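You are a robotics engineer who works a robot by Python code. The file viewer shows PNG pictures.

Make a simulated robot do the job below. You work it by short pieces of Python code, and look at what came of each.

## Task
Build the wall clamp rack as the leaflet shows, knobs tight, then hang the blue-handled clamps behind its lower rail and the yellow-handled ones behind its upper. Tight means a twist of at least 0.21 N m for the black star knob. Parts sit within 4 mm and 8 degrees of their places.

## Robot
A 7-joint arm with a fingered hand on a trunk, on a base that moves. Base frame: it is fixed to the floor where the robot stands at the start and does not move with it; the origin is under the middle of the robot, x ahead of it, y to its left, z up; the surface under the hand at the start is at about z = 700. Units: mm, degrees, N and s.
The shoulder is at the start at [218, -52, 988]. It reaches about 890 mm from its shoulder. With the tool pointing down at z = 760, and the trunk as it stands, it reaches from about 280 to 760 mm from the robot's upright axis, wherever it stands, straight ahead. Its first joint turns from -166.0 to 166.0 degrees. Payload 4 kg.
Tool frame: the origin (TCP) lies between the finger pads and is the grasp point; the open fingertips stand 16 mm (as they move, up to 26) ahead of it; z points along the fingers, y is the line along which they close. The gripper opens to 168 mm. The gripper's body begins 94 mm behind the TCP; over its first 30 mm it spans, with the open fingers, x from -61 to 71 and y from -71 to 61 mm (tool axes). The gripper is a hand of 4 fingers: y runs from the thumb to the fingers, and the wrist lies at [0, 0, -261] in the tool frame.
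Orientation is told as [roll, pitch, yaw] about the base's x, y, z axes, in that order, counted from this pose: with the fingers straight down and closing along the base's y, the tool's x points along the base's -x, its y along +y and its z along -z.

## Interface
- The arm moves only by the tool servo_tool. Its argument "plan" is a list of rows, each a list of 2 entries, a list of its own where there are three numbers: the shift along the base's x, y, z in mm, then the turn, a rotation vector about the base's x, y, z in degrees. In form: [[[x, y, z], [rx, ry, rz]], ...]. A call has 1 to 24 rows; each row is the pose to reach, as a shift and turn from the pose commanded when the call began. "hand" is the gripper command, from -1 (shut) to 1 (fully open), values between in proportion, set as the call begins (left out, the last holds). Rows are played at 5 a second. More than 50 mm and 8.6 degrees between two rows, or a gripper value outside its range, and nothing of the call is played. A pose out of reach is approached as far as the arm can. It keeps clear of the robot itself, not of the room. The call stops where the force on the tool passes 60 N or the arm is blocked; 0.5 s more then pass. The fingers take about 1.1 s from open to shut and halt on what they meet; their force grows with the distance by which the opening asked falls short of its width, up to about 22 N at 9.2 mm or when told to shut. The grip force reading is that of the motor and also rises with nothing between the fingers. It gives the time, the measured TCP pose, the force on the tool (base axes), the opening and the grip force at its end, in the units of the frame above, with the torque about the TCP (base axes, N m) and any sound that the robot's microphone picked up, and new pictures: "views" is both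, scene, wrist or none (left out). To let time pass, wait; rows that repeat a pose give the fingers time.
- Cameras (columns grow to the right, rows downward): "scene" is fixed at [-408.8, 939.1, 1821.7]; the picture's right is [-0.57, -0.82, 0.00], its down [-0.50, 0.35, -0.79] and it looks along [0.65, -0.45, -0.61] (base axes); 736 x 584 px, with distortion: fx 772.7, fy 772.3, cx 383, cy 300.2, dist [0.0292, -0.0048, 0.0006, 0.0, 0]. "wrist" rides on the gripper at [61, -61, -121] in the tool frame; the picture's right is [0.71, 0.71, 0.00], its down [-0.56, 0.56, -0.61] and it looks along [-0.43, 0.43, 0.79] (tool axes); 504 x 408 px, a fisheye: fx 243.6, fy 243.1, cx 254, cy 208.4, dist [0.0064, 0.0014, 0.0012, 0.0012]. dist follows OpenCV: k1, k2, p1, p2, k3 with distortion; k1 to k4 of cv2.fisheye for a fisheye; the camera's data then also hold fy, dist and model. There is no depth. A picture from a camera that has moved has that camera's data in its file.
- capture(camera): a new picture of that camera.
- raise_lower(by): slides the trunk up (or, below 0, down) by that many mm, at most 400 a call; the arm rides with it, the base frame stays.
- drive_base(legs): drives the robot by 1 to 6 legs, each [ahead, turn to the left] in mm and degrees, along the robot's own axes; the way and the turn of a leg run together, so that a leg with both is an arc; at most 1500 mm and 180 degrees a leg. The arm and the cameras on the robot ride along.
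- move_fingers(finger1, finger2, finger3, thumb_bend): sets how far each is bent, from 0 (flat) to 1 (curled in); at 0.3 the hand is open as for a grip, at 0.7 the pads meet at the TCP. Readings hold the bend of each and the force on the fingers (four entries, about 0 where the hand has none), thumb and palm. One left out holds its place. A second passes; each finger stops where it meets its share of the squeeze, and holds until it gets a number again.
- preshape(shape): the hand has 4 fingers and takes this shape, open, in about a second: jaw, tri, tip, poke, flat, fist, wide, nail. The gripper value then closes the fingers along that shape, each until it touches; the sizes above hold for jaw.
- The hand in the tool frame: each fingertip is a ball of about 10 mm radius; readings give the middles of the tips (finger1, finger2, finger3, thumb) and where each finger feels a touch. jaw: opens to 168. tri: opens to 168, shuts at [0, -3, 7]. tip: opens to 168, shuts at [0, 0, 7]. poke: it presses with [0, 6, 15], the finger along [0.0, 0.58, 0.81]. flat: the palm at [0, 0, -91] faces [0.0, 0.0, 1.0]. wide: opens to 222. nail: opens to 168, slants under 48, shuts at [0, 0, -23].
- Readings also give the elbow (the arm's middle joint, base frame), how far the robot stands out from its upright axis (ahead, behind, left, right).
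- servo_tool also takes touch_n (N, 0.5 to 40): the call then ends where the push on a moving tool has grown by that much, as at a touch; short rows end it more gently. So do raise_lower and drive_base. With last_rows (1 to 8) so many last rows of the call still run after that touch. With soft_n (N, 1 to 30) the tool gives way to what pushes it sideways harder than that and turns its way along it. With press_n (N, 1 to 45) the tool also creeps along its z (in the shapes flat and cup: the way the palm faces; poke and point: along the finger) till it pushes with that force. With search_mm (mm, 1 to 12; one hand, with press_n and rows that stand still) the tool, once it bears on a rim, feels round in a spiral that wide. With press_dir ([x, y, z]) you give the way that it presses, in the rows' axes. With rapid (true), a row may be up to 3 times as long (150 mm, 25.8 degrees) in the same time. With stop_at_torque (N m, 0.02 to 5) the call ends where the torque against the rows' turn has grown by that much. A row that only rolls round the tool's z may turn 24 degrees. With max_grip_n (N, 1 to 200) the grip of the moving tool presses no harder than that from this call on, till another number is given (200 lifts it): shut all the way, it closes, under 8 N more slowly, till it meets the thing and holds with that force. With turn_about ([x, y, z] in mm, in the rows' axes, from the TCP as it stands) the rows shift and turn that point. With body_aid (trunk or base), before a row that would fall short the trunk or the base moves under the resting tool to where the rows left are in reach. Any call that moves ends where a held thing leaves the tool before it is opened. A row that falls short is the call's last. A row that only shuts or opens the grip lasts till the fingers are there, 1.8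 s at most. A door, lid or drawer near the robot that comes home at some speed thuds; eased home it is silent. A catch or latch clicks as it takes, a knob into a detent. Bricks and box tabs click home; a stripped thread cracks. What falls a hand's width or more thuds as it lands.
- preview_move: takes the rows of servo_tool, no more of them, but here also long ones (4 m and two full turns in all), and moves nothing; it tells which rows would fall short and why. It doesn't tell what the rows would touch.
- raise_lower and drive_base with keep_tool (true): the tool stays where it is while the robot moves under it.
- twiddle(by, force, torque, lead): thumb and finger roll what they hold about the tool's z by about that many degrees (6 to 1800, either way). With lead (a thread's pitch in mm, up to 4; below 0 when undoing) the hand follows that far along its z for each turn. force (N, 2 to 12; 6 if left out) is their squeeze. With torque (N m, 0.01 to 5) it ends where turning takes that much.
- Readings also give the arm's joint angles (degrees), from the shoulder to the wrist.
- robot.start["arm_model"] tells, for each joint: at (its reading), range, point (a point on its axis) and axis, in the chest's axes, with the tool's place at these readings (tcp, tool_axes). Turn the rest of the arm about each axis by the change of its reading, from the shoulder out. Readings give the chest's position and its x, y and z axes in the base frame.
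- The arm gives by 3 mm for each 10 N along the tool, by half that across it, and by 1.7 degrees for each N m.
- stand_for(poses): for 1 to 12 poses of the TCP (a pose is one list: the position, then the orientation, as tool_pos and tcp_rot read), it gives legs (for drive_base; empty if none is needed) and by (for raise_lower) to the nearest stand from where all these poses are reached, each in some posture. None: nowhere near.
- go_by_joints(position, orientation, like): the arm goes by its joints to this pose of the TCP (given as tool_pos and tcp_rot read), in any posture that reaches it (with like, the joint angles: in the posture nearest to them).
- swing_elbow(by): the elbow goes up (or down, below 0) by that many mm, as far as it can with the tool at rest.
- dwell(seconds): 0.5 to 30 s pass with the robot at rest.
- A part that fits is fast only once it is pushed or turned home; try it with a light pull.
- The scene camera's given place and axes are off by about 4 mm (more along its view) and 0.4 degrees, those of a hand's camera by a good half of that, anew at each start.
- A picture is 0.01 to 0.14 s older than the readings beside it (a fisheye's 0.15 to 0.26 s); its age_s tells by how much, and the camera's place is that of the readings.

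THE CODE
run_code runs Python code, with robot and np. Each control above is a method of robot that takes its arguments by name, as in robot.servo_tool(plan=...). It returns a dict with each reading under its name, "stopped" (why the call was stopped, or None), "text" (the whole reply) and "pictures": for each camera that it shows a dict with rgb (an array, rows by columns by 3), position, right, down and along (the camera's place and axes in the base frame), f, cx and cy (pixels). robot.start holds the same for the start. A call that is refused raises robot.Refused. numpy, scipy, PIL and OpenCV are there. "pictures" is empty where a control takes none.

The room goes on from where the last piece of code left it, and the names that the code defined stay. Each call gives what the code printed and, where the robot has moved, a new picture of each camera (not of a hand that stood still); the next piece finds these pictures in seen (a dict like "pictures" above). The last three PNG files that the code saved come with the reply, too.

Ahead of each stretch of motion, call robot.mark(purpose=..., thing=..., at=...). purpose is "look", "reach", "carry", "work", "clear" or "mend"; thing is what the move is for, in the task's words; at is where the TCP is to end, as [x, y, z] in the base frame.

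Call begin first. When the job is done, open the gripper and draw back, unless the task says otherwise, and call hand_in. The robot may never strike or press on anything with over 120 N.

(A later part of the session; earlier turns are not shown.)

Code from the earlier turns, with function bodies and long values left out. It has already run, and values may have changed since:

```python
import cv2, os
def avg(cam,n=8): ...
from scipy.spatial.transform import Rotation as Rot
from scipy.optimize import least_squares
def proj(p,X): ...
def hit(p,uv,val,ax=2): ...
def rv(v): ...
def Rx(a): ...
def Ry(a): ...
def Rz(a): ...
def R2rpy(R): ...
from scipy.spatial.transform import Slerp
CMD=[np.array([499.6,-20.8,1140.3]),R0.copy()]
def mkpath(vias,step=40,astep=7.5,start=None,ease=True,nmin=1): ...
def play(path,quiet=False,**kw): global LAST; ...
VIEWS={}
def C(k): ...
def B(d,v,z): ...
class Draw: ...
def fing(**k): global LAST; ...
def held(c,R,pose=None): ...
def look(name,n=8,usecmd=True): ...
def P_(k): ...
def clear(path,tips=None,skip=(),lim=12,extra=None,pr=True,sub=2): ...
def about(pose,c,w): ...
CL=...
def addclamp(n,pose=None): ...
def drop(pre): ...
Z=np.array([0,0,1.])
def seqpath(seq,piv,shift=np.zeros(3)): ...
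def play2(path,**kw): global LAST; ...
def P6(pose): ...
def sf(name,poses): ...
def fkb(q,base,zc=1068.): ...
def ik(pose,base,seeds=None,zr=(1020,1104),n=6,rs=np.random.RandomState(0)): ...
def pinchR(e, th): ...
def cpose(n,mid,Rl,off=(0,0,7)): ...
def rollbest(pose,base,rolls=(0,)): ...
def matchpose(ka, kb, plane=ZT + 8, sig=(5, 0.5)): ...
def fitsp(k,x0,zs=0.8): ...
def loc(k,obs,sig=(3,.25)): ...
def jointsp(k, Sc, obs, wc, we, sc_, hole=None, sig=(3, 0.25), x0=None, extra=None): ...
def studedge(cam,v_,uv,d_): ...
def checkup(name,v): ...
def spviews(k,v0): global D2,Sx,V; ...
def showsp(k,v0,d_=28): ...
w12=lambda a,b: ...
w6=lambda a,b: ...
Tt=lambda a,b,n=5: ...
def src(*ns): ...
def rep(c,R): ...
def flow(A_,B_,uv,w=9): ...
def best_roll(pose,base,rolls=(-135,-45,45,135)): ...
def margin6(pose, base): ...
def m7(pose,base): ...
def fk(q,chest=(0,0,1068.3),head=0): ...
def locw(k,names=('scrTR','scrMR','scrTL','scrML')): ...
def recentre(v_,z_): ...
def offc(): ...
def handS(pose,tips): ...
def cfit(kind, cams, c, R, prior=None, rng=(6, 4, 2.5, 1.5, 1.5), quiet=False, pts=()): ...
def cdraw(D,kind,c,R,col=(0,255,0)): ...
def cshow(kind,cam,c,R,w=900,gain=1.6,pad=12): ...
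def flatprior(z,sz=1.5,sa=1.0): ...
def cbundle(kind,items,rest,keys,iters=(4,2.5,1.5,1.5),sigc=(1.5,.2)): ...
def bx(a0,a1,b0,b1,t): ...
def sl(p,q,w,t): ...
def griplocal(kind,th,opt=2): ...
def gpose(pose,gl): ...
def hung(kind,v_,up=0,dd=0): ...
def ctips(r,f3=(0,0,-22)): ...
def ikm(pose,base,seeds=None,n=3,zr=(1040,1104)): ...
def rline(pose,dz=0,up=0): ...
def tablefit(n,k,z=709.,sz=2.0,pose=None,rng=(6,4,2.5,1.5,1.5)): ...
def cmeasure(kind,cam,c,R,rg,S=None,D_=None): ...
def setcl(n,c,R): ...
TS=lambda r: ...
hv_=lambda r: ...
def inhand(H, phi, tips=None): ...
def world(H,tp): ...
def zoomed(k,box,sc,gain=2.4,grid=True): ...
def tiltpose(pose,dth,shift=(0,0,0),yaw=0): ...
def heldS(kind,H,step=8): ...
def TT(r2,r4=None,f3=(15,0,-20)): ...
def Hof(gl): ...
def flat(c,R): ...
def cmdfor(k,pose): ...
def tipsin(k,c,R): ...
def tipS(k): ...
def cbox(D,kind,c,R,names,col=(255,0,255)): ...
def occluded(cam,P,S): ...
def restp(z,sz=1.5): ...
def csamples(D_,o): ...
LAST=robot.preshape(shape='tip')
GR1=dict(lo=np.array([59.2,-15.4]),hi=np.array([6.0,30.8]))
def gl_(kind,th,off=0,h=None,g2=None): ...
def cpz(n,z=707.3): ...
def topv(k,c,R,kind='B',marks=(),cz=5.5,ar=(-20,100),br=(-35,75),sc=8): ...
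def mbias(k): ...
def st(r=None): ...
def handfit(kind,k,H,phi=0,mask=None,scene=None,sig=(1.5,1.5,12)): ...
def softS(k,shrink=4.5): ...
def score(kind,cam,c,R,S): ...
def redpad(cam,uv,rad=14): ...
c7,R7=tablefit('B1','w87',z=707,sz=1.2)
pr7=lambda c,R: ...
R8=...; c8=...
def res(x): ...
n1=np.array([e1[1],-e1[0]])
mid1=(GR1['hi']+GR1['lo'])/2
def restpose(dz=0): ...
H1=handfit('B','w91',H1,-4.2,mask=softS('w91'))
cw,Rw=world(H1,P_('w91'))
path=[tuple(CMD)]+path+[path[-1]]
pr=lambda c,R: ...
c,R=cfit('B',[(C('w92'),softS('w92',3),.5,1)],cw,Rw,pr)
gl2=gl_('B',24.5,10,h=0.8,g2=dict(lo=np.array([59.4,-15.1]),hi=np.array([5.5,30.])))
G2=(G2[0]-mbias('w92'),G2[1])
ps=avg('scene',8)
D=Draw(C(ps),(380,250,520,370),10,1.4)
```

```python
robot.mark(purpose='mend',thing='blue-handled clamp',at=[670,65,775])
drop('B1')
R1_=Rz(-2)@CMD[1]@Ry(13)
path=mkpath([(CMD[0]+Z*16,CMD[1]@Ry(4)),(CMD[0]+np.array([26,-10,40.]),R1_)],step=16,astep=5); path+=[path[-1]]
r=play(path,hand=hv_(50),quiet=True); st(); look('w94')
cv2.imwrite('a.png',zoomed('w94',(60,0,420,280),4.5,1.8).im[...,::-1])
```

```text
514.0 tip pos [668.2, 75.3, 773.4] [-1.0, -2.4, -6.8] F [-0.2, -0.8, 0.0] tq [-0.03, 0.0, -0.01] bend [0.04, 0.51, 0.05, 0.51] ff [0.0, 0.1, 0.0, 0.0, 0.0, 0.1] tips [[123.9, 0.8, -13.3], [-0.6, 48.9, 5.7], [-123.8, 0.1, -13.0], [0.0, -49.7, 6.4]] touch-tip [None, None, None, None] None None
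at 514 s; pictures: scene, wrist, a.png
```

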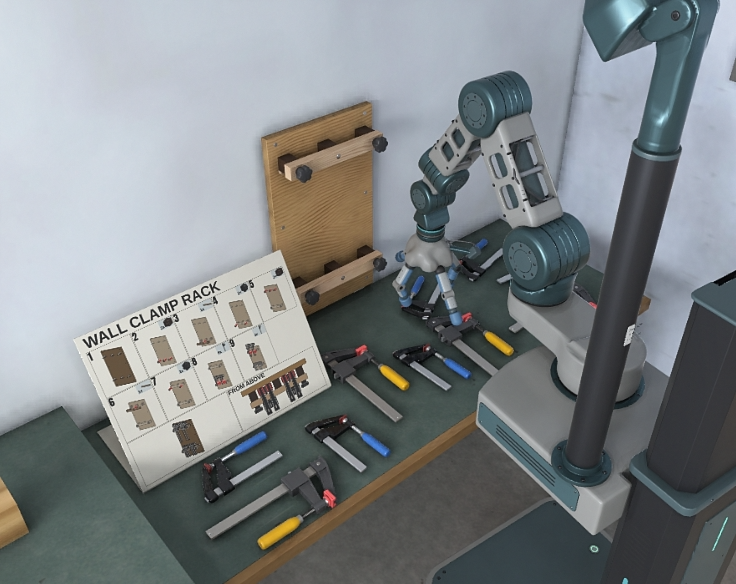

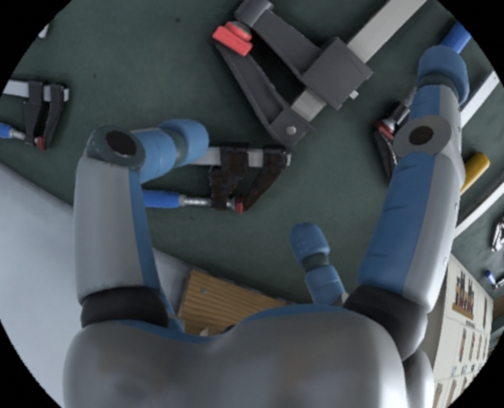

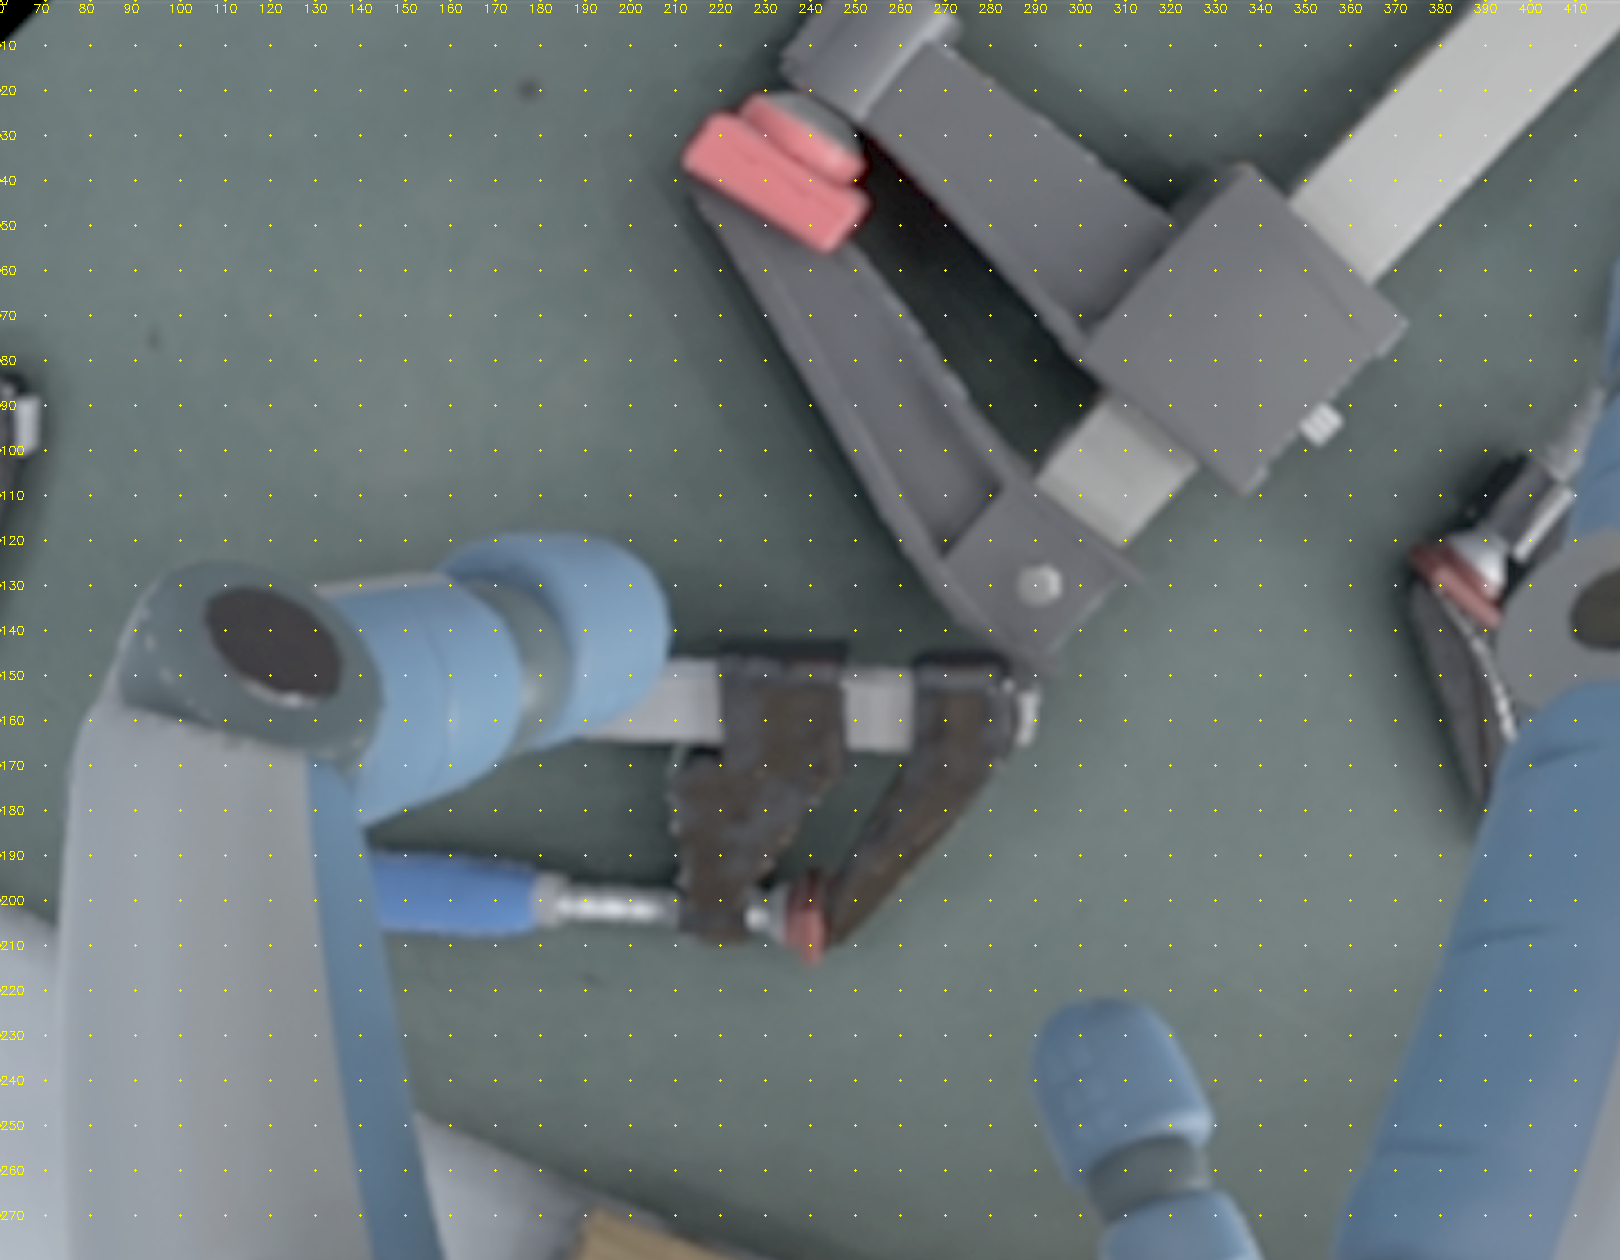

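```python
cam=C('w94'); hd=hit(cam,(290,159),709.); tl=hit(cam,(200,156),709.); CL['B1']=[hd[0],hd[1],np.degrees(np.arctan2(*(tl-hd)[[1,0]]))]
def tfit(n,k,z=707.3,sz=1.2,pose=None,lean=1.,mask=None):
    cam=C(k); c,R=pose or cpz(n,z); kind=n[0]; pts=[]
    pr=lambda c,R:np.r_[((c+R@np.array([80.,0,0]))[2]-z)/sz,(np.degrees(R[2,0])-REST[kind][0])/.3/lean,(np.degrees(R[2,1])-REST[kind][1])/.7/lean]
    S=softS(k,3) if mask is None else mask
    c,R=cfit(kind,[(cam,S,.5,1)],c,R,pr,rng=(6,4,2.5),quiet=True)
    if kind=='B':
        X=c+R@np.array([39.8,56.8,1.]); uv,w=redpad(cam,proj(cam,X)[0])
        if w>8 and not occluded(cam,X[None],S)[0]: pts=[(cam,(39.8,56.8,1.),uv,.8)]
    c,R=cfit(kind,[(cam,S,.5,1)],c,R,pr,rng=(2,1.5,1.5),pts=pts)
    print(n,k,c,np.degrees(np.arctan2(R[1,0],R[0,0])).round(1),np.degrees(R[2,:2])); return c,R
REST={'B':(0.9,1.6),'Y':(0,1.5)}
c,R=tfit('B1','w94',lean=5,sz=3); c,R=tfit('B1','w94'); setcl('B1',c,R)
cv2.imwrite('a.png',cshow('B',cam,c,R,1200,1.8).im[...,::-1])
for n,uv in(('rivet',(291,130)),('tip2',(314,128.5))): print(n,hit(cam,uv,721.))
print(hit(cam,(347,45),716.),hit(cam,(365,63),716.),hit(cam,(388,0),716.),hit(cam,(420,5),716.))
for n in('B1','B2'):
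  for th in(0,3,6,9):
    G=gpose(cpz(n),gl_('B',th,7,g2=GR1)); print(n,th,(G[0]+G[1]@np.array([124,0,-13])).round(),{k:v[:2] for k,v in clear([G],TS(48),lim=8,pr=False,skip=(n,)).items()})
```

```text
fisheye {'bar': (2, 0.05), 'handle': (2, 0.06), 'head': (3, 0.07), 'neck': (7, 0.17)}
B1 w94 [658.53 100.75 705.27] -55.5 [ 1.84 -4.05]
   fisheye {'handle': (6, 0.09), 'head': (3, 0.1), 'neck': (6, 0.45)}
B1 w94 [659.87 101.56 705.75] -60.0 [0.9  1.48]
rivet [633.47  78.08 721.  ]
tip2 [621.16  90.2  721.  ]
[558.6   65.51 716.  ] [558.09  84.07 716.  ] [509.59  62.72 716.  ] [489.91  81.29 716.  ]
B1 0 [562. 108. 731.] {'table': (-0.7, 'f2t'), 'Y1col': (4.9, 'f1t')}
B1 3 [562. 108. 725.] {'table': (-0.7, 'f2t'), 'Y1col': (2.5, 'f1d')}
B1 6 [561. 108. 718.] {'table': (-0.7, 'f2t'), 'B4pad': (6.4, 'f1d'), 'B4boss': (6.6, 'f1t'), 'Y1col': (0.4, 'f1d'), 'Y1pin': (5.0, 'f1d')}
B1 9 [561. 108. 712.] {'table': (-0.7, 'f2t'), 'B4pad': (5.1, 'f1d'), 'B4boss': (6.3, 'f1d'), 'Y1col': (-0.3, 'f1d'), 'Y1pin': (2.1, 'f1d')}
B2 0 [628. -77. 731.] {'table': (-0.7, 'f2t')}
B2 3 [627. -76. 725.] {'table': (-0.7, 'f2t')}
B2 6 [627. -76. 718.] {'table': (-0.7, 'f2t')}
B2 9 [627. -76. 712.] {'table': (-0.7, 'f2t')}
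at 514 s; pictures: a.png
```

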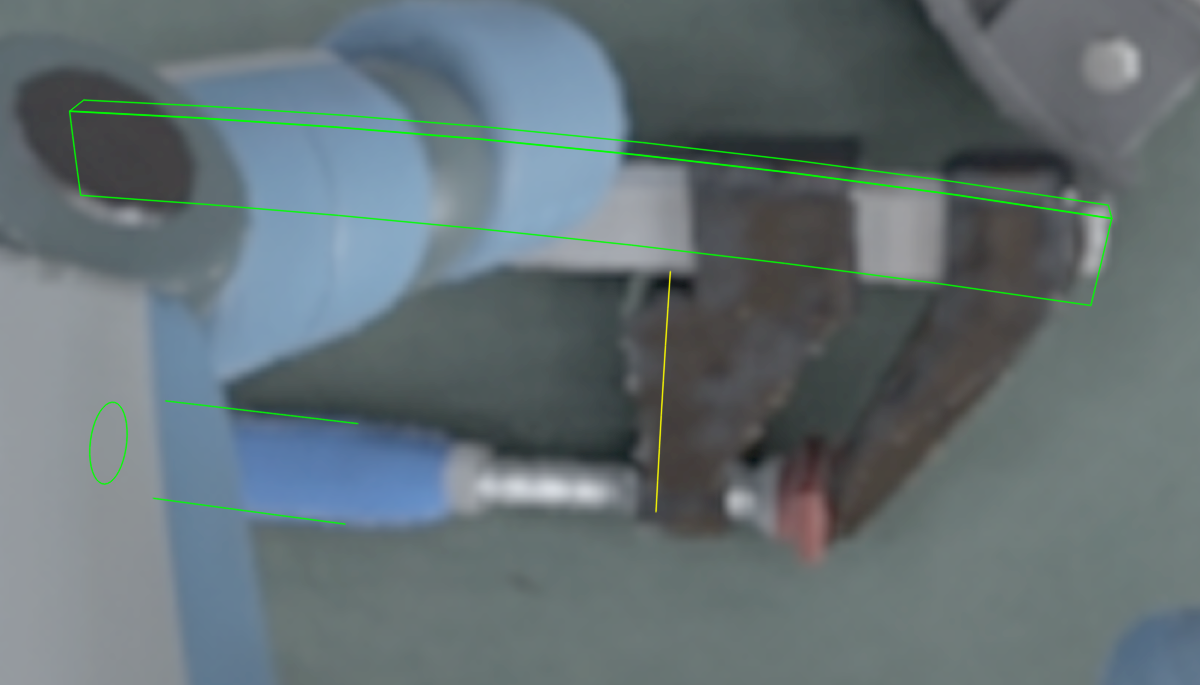

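```python
def ptsfit(k,pts,z=707.3,kind='B'):
    cam=C(k); W=np.array([hit(cam,uv,z+l[2]) for l,uv in pts])[:,:2]; L=np.array([l for l,uv in pts],float)[:,:2]
    Wm,Lm=W.mean(0),L.mean(0); M=(W-Wm).T@(L-Lm); h=np.degrees(np.arctan2(M[1,0]-M[0,1],M[0,0]+M[1,1])); R=Rz(h); c=np.r_[Wm-R[:2,:2]@Lm,z]
    print('pts',c,round(h,1),np.abs((L@R[:2,:2].T+c[:2])-W).max().round(1)); return c,R
p0=ptsfit('w94',[((26.5,0,2.3),(255,158.3)),((64,0,2.3),(206,156.5)),((39.8,56.8,1),(238.5,204)),((98,57,3),(178.5,199)),((1.5,0,2.3),(288,160))])
c,R=tfit('B1','w94',pose=p0,mask=softS('w94',5)); setcl('B1',c,R)
cv2.imwrite('a.png',cshow('B',cam,c,R,1200,1.8).im[...,::-1])
CL['Y1']=[645.5,76.,181.3]; drop('Y1'); addclamp('Y1')
for th in(0,3,6,9):
  for off in(0,7,12):
    G=gpose(cpz('B1'),gl_('B',th,off,g2=GR1)); print(th,off,(G[0]+G[1]@np.array([124,0,-13])).round(),{k:v[:2] for k,v in clear([G],TS(41+off),lim=8,pr=False,skip=('B1','table')).items()})
```

```text
pts [657.65  97.16 707.3 ] -57.4 6.4
   fisheye {'bar': (1, 0.23), 'handle': (9, 0.17), 'head': (3, 0.11), 'neck': (6, 0.47)}
B1 w94 [659.8  101.6  705.45] -59.5 [0.89 1.23]
0 0 [561. 100. 731.] {'Y1col': (0.8, 'f1t')}
0 7 [562. 107. 731.] {'Y1col': (6.1, 'f1t')}
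0 12 [563. 112. 731.] {}
3 0 [560. 100. 725.] {'Y1col': (-2.6, 'f1t')}
3 7 [561. 107. 725.] {'Y1col': (3.7, 'f1d')}
3 12 [562. 112. 725.] {'B4pad': (5.4, 'f1t'), 'B4boss': (5.3, 'f1t')}
6 0 [560. 100. 718.] {'Y1bar': (6.6, 'f1t'), 'Y1col': (-5.0, 'f1d'), 'Y1pin': (6.1, 'f1d')}
6 7 [561. 107. 718.] {'B4pad': (7.0, 'f1d'), 'B4boss': (7.3, 'f1t'), 'Y1col': (1.8, 'f1d'), 'Y1pin': (7.3, 'f1d')}
6 12 [562. 112. 718.] {'B4pad': (2.6, 'f1d'), 'B4boss': (2.6, 'f1t'), 'Y1col': (6.7, 'f1d')}
9 0 [559. 100. 712.] {'Y1bar': (4.3, 'f1d'), 'Y1col': (-5.6, 'f1d'), 'Y1pin': (3.5, 'f1d')}
9 7 [561. 107. 712.] {'B4pad': (5.7, 'f1d'), 'B4boss': (6.9, 'f1d'), 'Y1col': (1.1, 'f1d'), 'Y1pin': (4.8, 'f1d')}
9 12 [562. 112. 712.] {'B4pad': (0.9, 'f1d'), 'B4boss': (2.2, 'f1d'), 'B4screw': (7.9, 'f1t'), 'Y1col': (6.0, 'f1d'), 'Y1pin': (7.2, 'f1d')}
at 514 s; pictures: a.png
```

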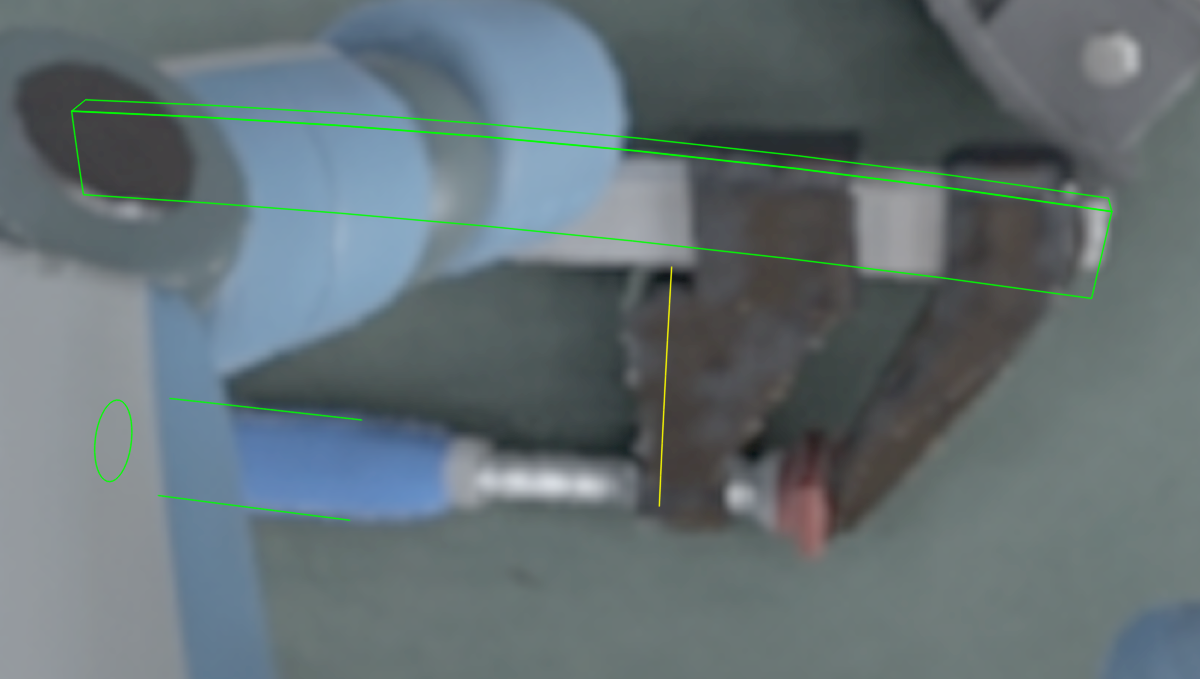

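```python
PT=[((26.5,0,2.3),(255,158.3)),((64,0,2.3),(206,156.5)),((39.8,56.8,1),(238.5,204)),((98,57,3),(178.5,199)),((1.5,0,2.3),(288,160))]
pr=lambda c,R:np.r_[((c+R@np.array([40,57,0.]))[2]-709.2)/1.5,((c+R@np.array([150,57,0.]))[2]-709)/1.5]
c,R=p0; R=R@Rx(-12)
def res(x): Rn=rv(x[3:])@R; cn=c+x[:3]; return np.r_[np.concatenate([proj(cam,cn+Rn@np.array(l,float))[0]-uv for l,uv in PT])/1.,pr(cn,Rn)]
s_=least_squares(res,np.zeros(6)); c,R=c+s_.x[:3],rv(s_.x[3:])@R; print(c,np.degrees(R[2,:2]),s_.fun.round(1))
c,R=cfit('B',[(cam,softS('w94',5),.5,1)],c,R,pr,rng=(3,2,1.5,1.5),pts=[(cam,PT[2][0],np.array(PT[2][1]),1.)]); print(c,np.degrees(np.arctan2(R[1,0],R[0,0])),np.degrees(np.arcsin(R[2,:2])),c+R@np.array([10,-10,-6.]),c+R@np.array([158,0,0.]))
cv2.imwrite('a.png',cshow('B',cam,c,R,1200,1.8).im[...,::-1])
ps=avg('scene',8); D=Draw(C(ps),(385,262,475,342),12,1.4); cdraw(D,'B',c,R); cv2.imwrite('b.png',D.im[...,::-1])
```

```text
[651.58  92.32 723.94] [ -0.64 -13.39] [-0.1  0.1  0.6 -0.8 -0.1 -1.5  0.3  1.1 -0.6  0.9  0.7 -0. ]
   fisheye {'bar': (2, 0.09), 'handle': (10, 0.06), 'head': (3, 0.11), 'neck': (10, 0.11)}
[652.45  93.4  722.37] -54.22420228961215 [ -0.06 -13.16] [649.29  78.8  718.79] [744.82 -34.79 722.21]
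at 514 s; pictures: a.png, b.png
```

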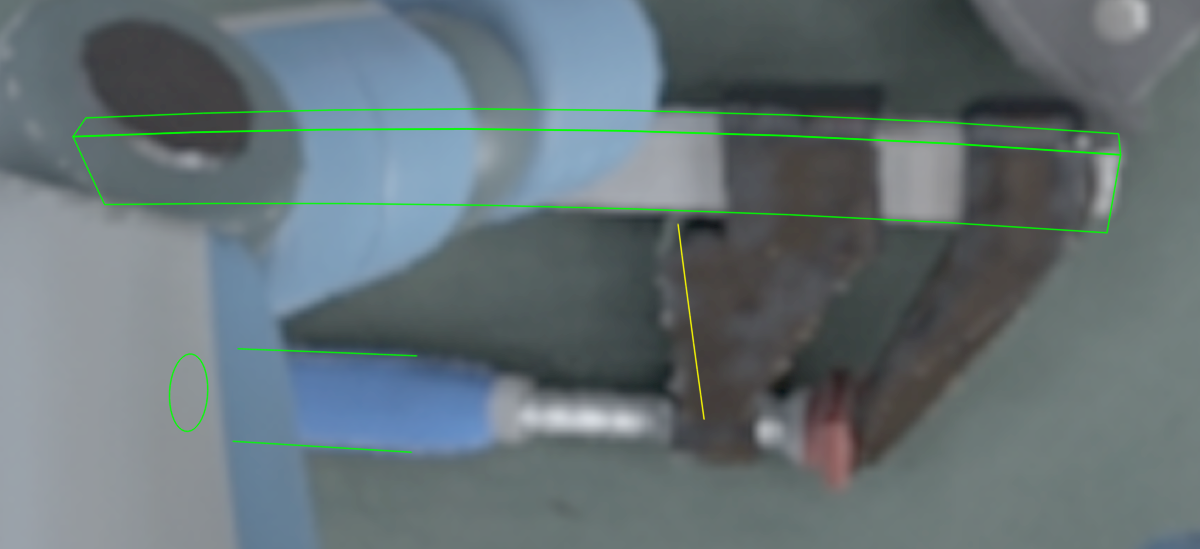

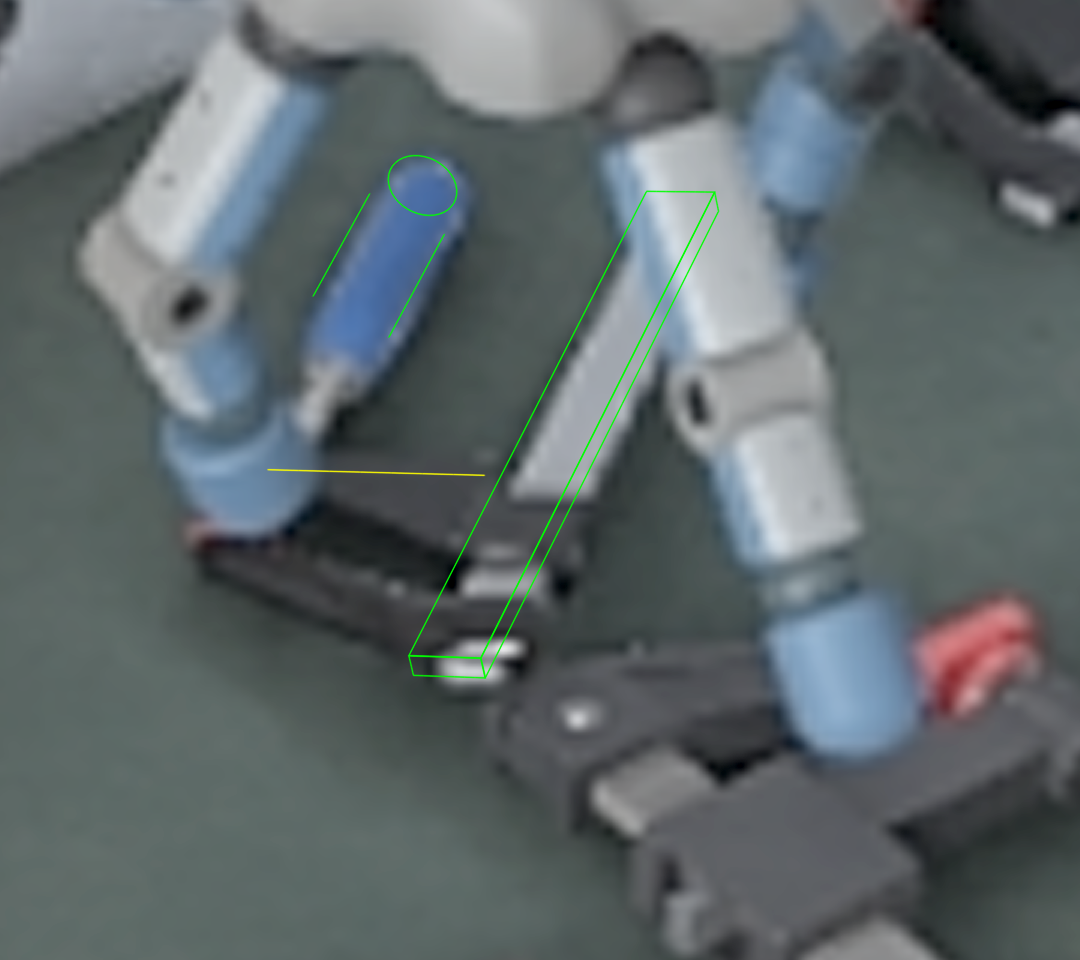

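```python
cL,RL=c.copy(),R.copy(); drop('B1'); addclamp('B1',(cL,RL))
gl2=gl_('B',17,0,h=4.3,g2=GR1); G2=gpose((cL,RL),gl2); G2=(G2[0]-mbias('w94'),G2[1]); print(G2[0],R2rpy(G2[1]),'f1 tip',G2[0]+G2[1]@np.array([124,0,-13]))
path=mkpath([(G2[0]+Z*20,Slerp([0,1],Rot.from_matrix([CMD[1],G2[1]]))(.75).as_matrix()),(G2[0]+Z*1.5,G2[1])],step=11,astep=4); path+=[path[-1]]
print(clear(path,TS(42.5),lim=8,pr=False))
robot.mark(purpose='mend',thing='blue-handled clamp',at=G2[0].tolist())
r=play(path,hand=hv_(42.5),quiet=True); st(); look('w95')
pr=lambda c,R:np.r_[((c+R@np.array([40,57,0.]))[2]-709)/1.2,((c+R@np.array([150,57,0.]))[2]-709)/1.2,(c-cL)/3,np.degrees(Rot.from_matrix(R@RL.T).as_rotvec())/2]
c,R=cL,RL
for it in range(2):
    uv,w=redpad(C('w95'),proj(C('w95'),c+R@np.array([39.8,56.8,1.]))[0])
    c,R=cfit('B',[(C('w95'),softS('w95',5),.5,1)],c,R,pr,rng=(4,3,2,1.5) if it==0 else (1.5,),pts=[(C('w95'),(39.8,56.8,1.),uv,1.)])
print(c-cL,np.degrees(np.arcsin(R[2,:2])),tipsin('w95',c,R)[[1,3]].tolist(),tipsin('w95',cL,RL)[[1,3]].tolist())
cv2.imwrite('a.png',cshow('B',C('w95'),c,R,1300,1.9).im[...,::-1])
```

```text
[676.99  73.96 731.98] [-8.6  -6.88 -3.4 ] f1 tip [552.68  83.29 729.9 ]
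{'Y1col': (0.7, 'f1t', 4), 'B1bar': (3.9, 'f4t', 5), 'B1fj2': (5.8, 'f2t', np.float64(3.5)), 'B1col': (5.1, 'f4t', 5), 'Y1bar': (6.4, 'f1t', 5)}
515.3 tip pos [678.7, 73.3, 732.1] [-8.6, -7.3, -3.5] F [0.0, 0.0, 0.3] tq [-0.02, 0.02, -0.02] bend [0.05, 0.55, 0.04, 0.54] ff [0.1, 0.0, 0.0, 0.0, 0.0, 0.1] tips [[123.9, 0.8, -13.3], [-0.1, 41.9, 6.0], [-123.6, -0.1, -12.7], [0.3, -41.9, 7.4]] touch-tip [None, None, None, None] None None
   fisheye {'bar': (3, 0.12), 'handle': (3, 0.1), 'head': (2, 0.05), 'neck': (9, 0.16), 'tail': (5, 0.49)}
   fisheye {'bar': (3, 0.02), 'handle': (3, 0.09), 'head': (2, 0.1), 'neck': (9, 0.11), 'tail': (5, 0.52)}
[-0.71 -1.71 -0.26] [  0.34 -13.04] [[0.2, 36.7, 6.8], [63.4, -18.3, 5.1]] [[1.1, 35.3, 6.3], [64.3, -19.8, 4.9]]
at 515 s; pictures: scene, wrist, a.png
```

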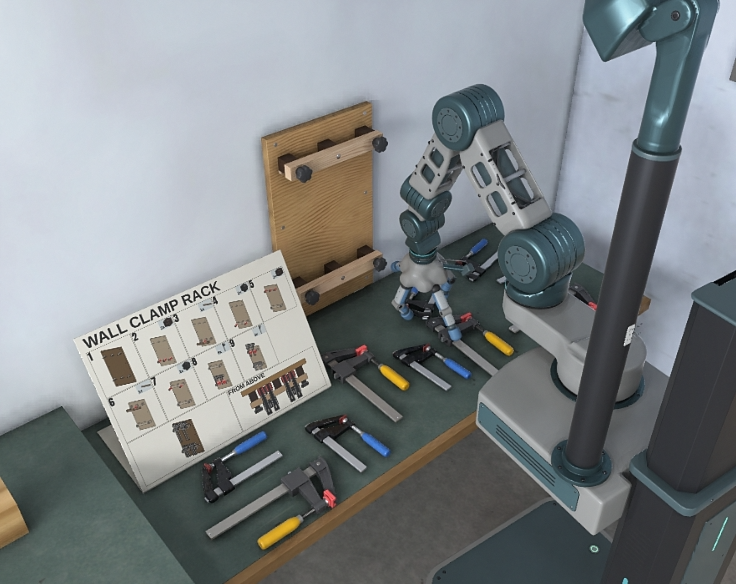

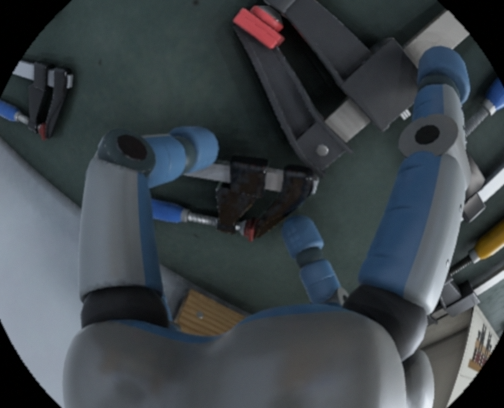

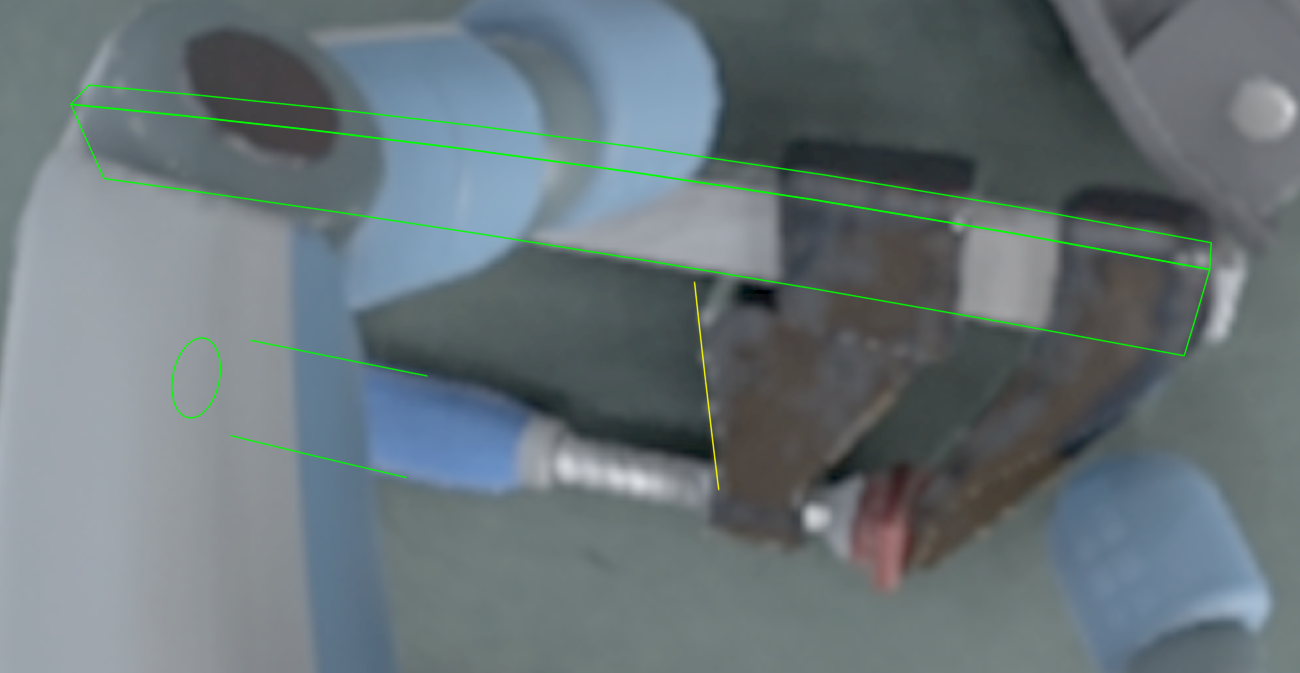

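```python
_cs2=csamples
XED={'B':[(21.2,-1,6.),(32.4,1,6.),(53.6,-1,6.)],'Y':[(24.,-1,9.),(45.,1,9.5),(84.,-1,9.5)]}   # a, side on which the block stands, its top
def csamples(D_,o):
    Lp,T,lb=_cs2(D_,o); out=[]; w,t=D_['w']/2,D_['t']/2; sc=1 if o[2]>0 else -1
    for a,sd,top in XED['B' if D_['L']<200 else 'Y']:
        for b in(-.35,0.05,.45): out.append((a,b*w,sc*(top if (o[0]-a)*sd>0 else t)))
    return np.vstack([Lp,out]),np.vstack([T,[[0,1.,0]]*len(out)]),np.r_[lb,['cross']*len(out)]
_cm0=cmeasure
def cmeasure(kind,cam,c,R,rg,S=None,D_=None):
    L,q,n,lb,ok=_cm0(kind,cam,c,R,rg,S,D_)
    if S is not None and S.shape[1]==4 and len(L):
        S2=S.copy(); S2[:,3]=np.maximum(S2[:,3],12.5); bad=((lb=='tail')|(lb=='hend'))&occluded(cam,c+L@R.T,S2)
        idx=np.where(ok)[0]; ok=ok.copy(); ok[idx[bad]]=False; L,q,n,lb=L[~bad],q[~bad],n[~bad],lb[~bad]
    return L,q,n,lb,ok
for k,n_,z_ in(('w80','B2',0),):
    pass
c,R=cL-RL[:,0]*2.5,RL
for it in range(2):
    uv,w=redpad(C('w95'),proj(C('w95'),c+R@np.array([39.8,56.8,1.]))[0])
    c,R=cfit('B',[(C('w95'),softS('w95',5),.5,1)],c,R,pr,rng=(5,4,3,2,1.5) if it==0 else (1.5,),pts=[(C('w95'),(39.8,56.8,1.),uv,1.)])
print(c-cL,np.degrees(np.arcsin(R[2,:2])),tipsin('w95',c,R)[[1,3]].tolist())
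cv2.imwrite('a.png',cshow('B',C('w95'),c,R,1300,1.9).im[...,::-1])
# the same fit on the picture taken just before the pinch that held
c7b,R7b=tfit('B1','w87',pose=(c7,R7),z=707); print(tipsin('w87',c7b,R7b)[[1,3]].tolist())
c8b,R8b=tfit('B1','w88',pose=(c8,R8),z=707); print(tipsin('w88',c8b,R8b)[[1,3]].tolist())
```

```text
fisheye {'bar': (4, 0.07), 'cross': (9, 0.12), 'handle': (5, 0.11), 'head': (3, 0.1), 'neck': (9, 0.13)}
   fisheye {'bar': (4, 0.07), 'cross': (9, 0.19), 'handle': (5, 0.12), 'head': (3, 0.1), 'neck': (9, 0.11)}
[-2.46  2.36 -1.96] [ -0.06 -11.95] [[4.7, 35.6, 7.6], [67.6, -19.8, 7.2]]
   fisheye {'bar': (19, 0.05), 'cross': (9, 0.21), 'handle': (7, 0.18), 'head': (3, 0.21), 'neck': (10, 0.45)}
B1 w87 [766.74  70.74 706.03] -89.3 [0.92 1.78]
[[-0.3, 36.9, 2.9], [90.0, -41.4, 4.7]]
   fisheye {'bar': (8, 0.08), 'cross': (7, 0.3), 'head': (3, 0.59), 'neck': (7, 0.28), 'tail': (5, 0.21)}
B1 w88 [765.51  69.37 707.58] -90.6 [1.42 1.62]
[[4.8, 32.0, 1.9], [57.9, -11.3, 2.9]]
at 515 s; pictures: a.png
```

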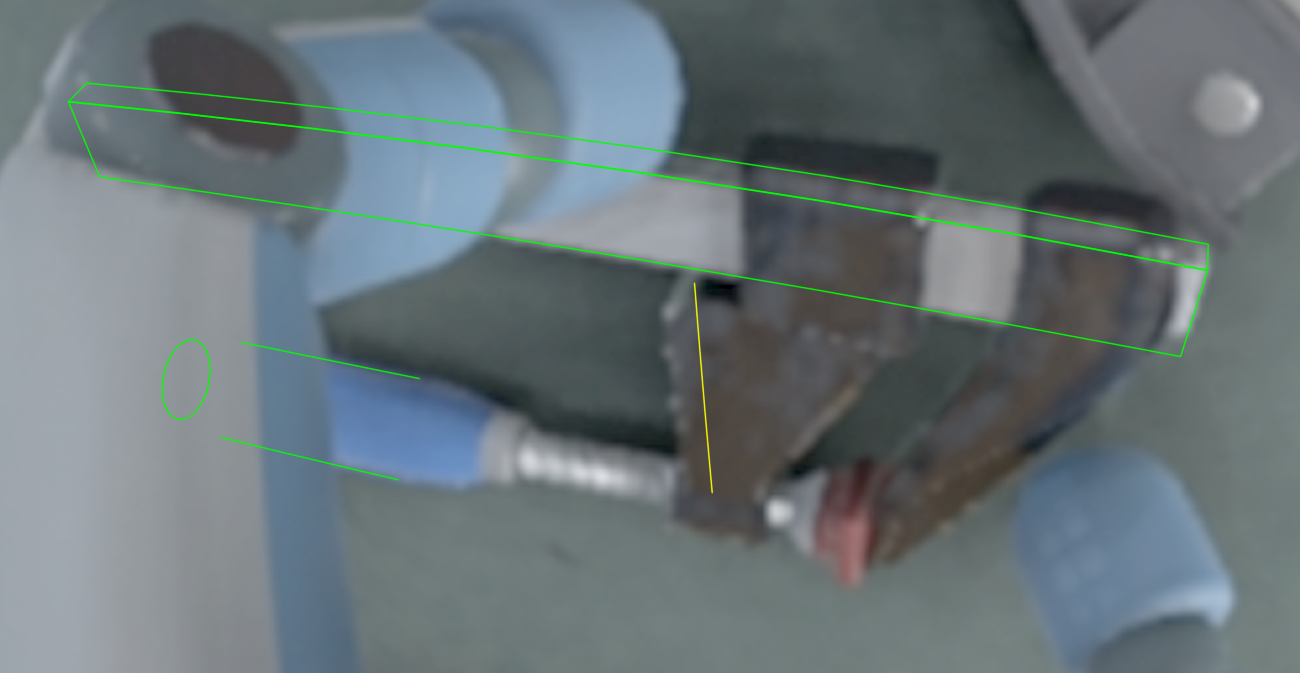

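```python
cL2,RL2=c.copy(),R.copy()
gl2=gl_('B',17,0,h=4.3,g2=GR1); G2=gpose((cL2,RL2),gl2); G2=cmdfor('w95',G2); print(G2[0]-CMD[0],R2rpy(G2[1]),'f1 tip',G2[0]+G2[1]@np.array([124,0,-13]))
r=play([G2,G2],quiet=True); st(); look('w96')
pr=lambda c,R:np.r_[((c+R@np.array([40,57,0.]))[2]-709)/1.2,((c+R@np.array([150,57,0.]))[2]-709)/1.2,(c-cL2)/3,np.degrees(Rot.from_matrix(R@RL2.T).as_rotvec())/2]
for it in range(2):
    uv,w=redpad(C('w96'),proj(C('w96'),c+R@np.array([39.8,56.8,1.]))[0])
    c,R=cfit('B',[(C('w96'),softS('w96',5),.5,1)],c,R,pr,rng=(4,3,2,1.5) if it==0 else (1.5,),pts=[(C('w96'),(39.8,56.8,1.),uv,1.)],quiet=it==0)
print(c-cL2,np.degrees(np.arcsin(R[2,:2])),tipsin('w96',c,R)[[1,3]].tolist())
cv2.imwrite('a.png',cshow('B',C('w96'),c,R,1300,1.9).im[...,::-1])
```

```text
[-2.93  2.34 -2.73] [-7.79 -7.44 -3.14] f1 tip [549.72  84.87 727.46]
516.1 tip pos [674.1, 74.7, 731.5] [-7.8, -8.0, -3.1] F [-0.8, -0.2, -0.2] tq [0.01, 0.02, -0.01] bend [0.05, 0.55, 0.04, 0.54] ff [0.0, 0.0, 0.1, 0.0, 0.1, 0.0] tips [[123.9, 0.8, -13.3], [-0.1, 41.9, 6.0], [-123.6, -0.1, -12.7], [0.3, -41.9, 7.4]] touch-tip [None, None, None, None] None None
   fisheye {'bar': (4, 0.05), 'cross': (9, 0.12), 'handle': (3, 0.07), 'head': (3, 0.09), 'neck': (8, 0.3), 'tail': (2, 0.33)}
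[ 0.04 -0.37  1.03] [ -0.09 -11.92] [[-0.1, 34.6, 5.4], [63.5, -20.0, 4.0]]
at 516 s; pictures: scene, wrist, a.png
```

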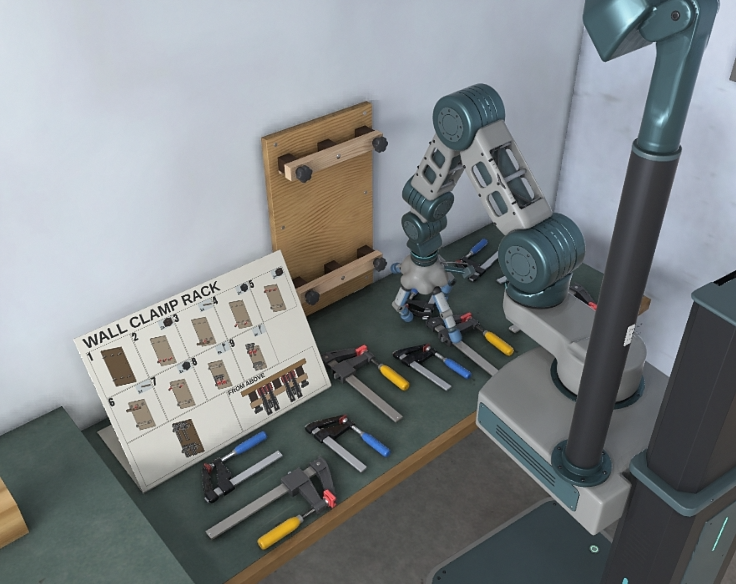

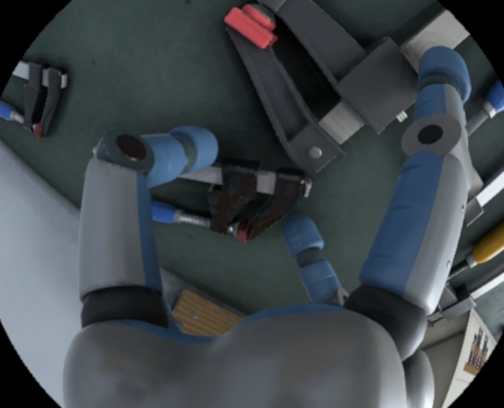

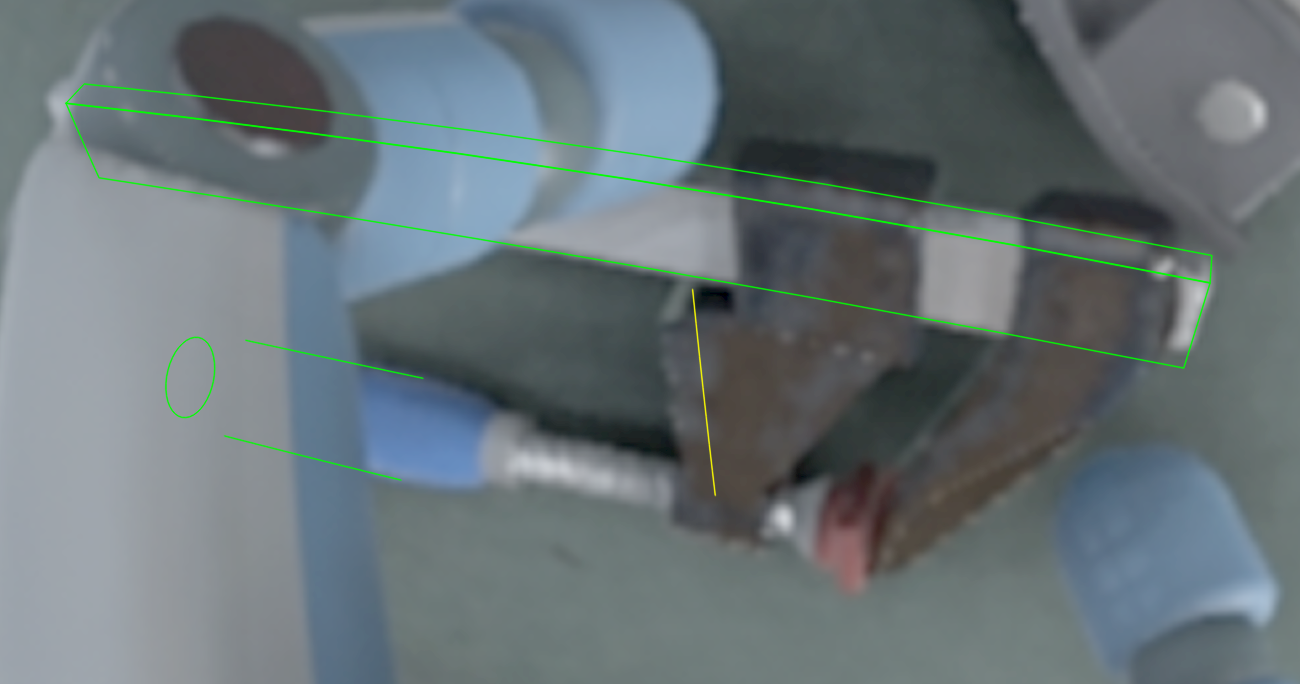

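```python
th_=CMD[0]+CMD[1]@np.array([0,-35,7.]); T=about(tuple(CMD),th_,CMD[1][:,0]*1.3); print((T[0]+T[1]@np.array([0,35,7.]))-(CMD[0]+CMD[1]@np.array([0,35,7.])))
T=(T[0]+R@np.r_[n1,0]*0.4,T[1])
r=play([T],quiet=True)
r=play([T]*5,hand=-1,quiet=True); st()
```

```text
[ 0.19 -0.24 -1.56]
518.6 tip pos [674.6, 74.9, 730.8] [-9.2, -7.3, -3.1] F [-1.34, 0.39, 0.53] tq [0.01, 0.32, -0.04] bend [0.1, 0.58, 0.25, 0.57] ff [3.4, 19.0, 0.0, 0.0, 20.1, 0.1] tips [[118.3, -0.2, -7.5], [0.5, 35.0, 5.8], [-99.5, -0.2, 3.5], [0.2, -35.5, 6.5]] touch-tip [[-5.7, 0.9, 4.9], [-2.1, -6.8, 0.7], None, [1.1, 6.7, -0.7]] None None
at 519 s; pictures: scene, wrist
```

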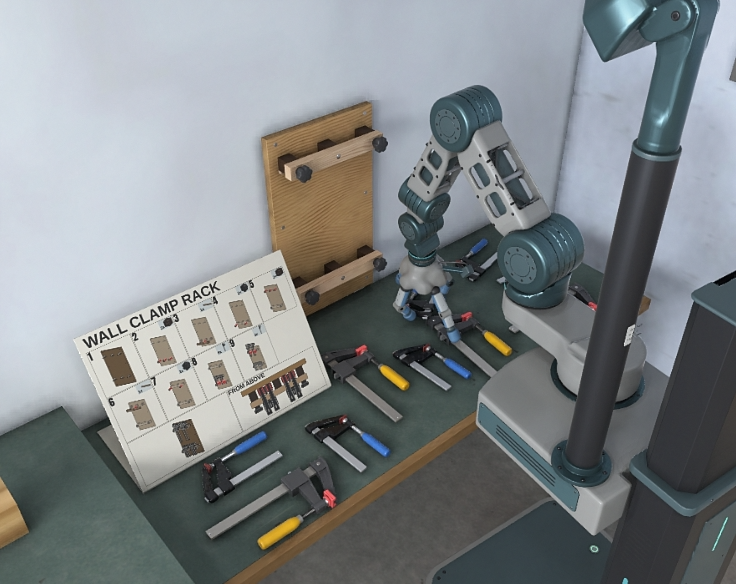

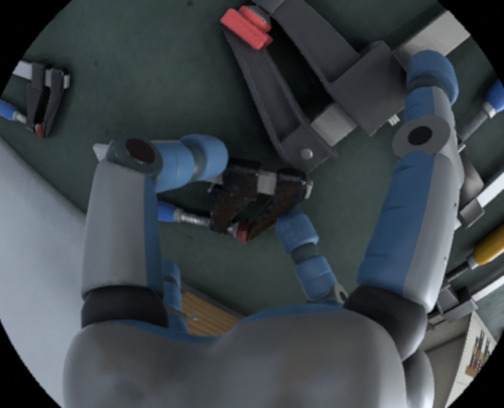

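```python
fing(finger1=0.04,finger3=0.5); look('w97')
c,R=cfit('B',[(C('w97'),softS('w97',5),.5,1)],c,R,pr,rng=(3,2,1.5)); H0=held(c,R,P_('w97')); print(tipsin('w97',c,R)[[1,3]].tolist()); drop('B1')
robot.mark(purpose='carry',thing='blue-handled clamp',at=B(80,68,985).tolist())
path=[(CMD[0]+Z*z_+np.array([x_,0,0]),CMD[1].copy()) for z_,x_ in((3,1),(10,2),(22,3),(37,3),(52,2),(62,0),(66,0))]
r=play(path,quiet=True); st(); look('w98')
def phiscan(kind,k,H,rng=range(-6,30,2),sh=5):
    sc=[(score(kind,C(k),*world(inhand(H,ph,VIEWS[k]['tips']),P_(k)),softS(k,sh)),ph) for ph in rng]; print([(p_,int(s_)) for s_,p_ in sc]); return max(sc)[1]
ph=phiscan('B','w98',H0); H1=handfit('B','w98',H0,ph,mask=softS('w98',5))
cv2.imwrite('a.png',cshow('B',C('w98'),*world(H1,P_('w98')),1300,1.9).im[...,::-1])
```

```text
clock=519.6; stopped=None; contact_force=[1.0, -0.4, -0.1]; grip_width=116.7; bend=[0.0, 0.58, 0.37, 0.57]; finger forces=[0.1, 18.6, 0.0, 0.0, 20.1, 0.1]; fingertips=[[125.6, -0.5, -13.6], [0.5, 35.0, 5.8], [-77.7, 0.1, 11.2], [0.2, -35.5, 6.5]]
   fisheye {'bar': (5, 0.08), 'cross': (9, 0.12), 'head': (3, 0.01), 'neck': (8, 0.33), 'tail': (5, 0.15)}
[[4.1, 29.7, 4.5], [59.5, -13.9, 3.4]]
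521.4 fingers pos [675.4, 74.8, 795.1] [-9.2, -7.6, -2.9] F [0.1, -0.5, -2.1] tq [0.07, 0.05, 0.01] bend [0.04, 0.58, 0.38, 0.57] ff [0.0, 18.4, 0.0, 0.0, 20.5, 0.0] tips [[124.5, -0.2, -14.3], [0.5, 35.0, 5.8], [-77.6, 0.1, 11.4], [0.2, -35.5, 6.5]] touch-tip [None, [-2.0, -7.6, 0.9], None, [0.4, 6.2, -1.4]] None None
[(-6, 12), (-4, 12), (-2, 15), (0, 16), (2, 16), (4, 18), (6, 24), (8, 31), (10, 24), (12, 21), (14, 24), (16, 23), (18, 15), (20, 13), (22, 14), (24, 17), (26, 14), (28, 13)]
   fisheye {'bar': (5, 0.1), 'cross': (9, 0.18), 'head': (3, 0.09), 'neck': (7, 0.09), 'tail': (5, 0.1)}
w98 theta 24.4 clamp incline [ -3.  -18.4] tips [[3.9, 29.3, 4.2], [59.6, -13.9, 3.6]]
at 521 s; pictures: scene, wrist, a.png
```

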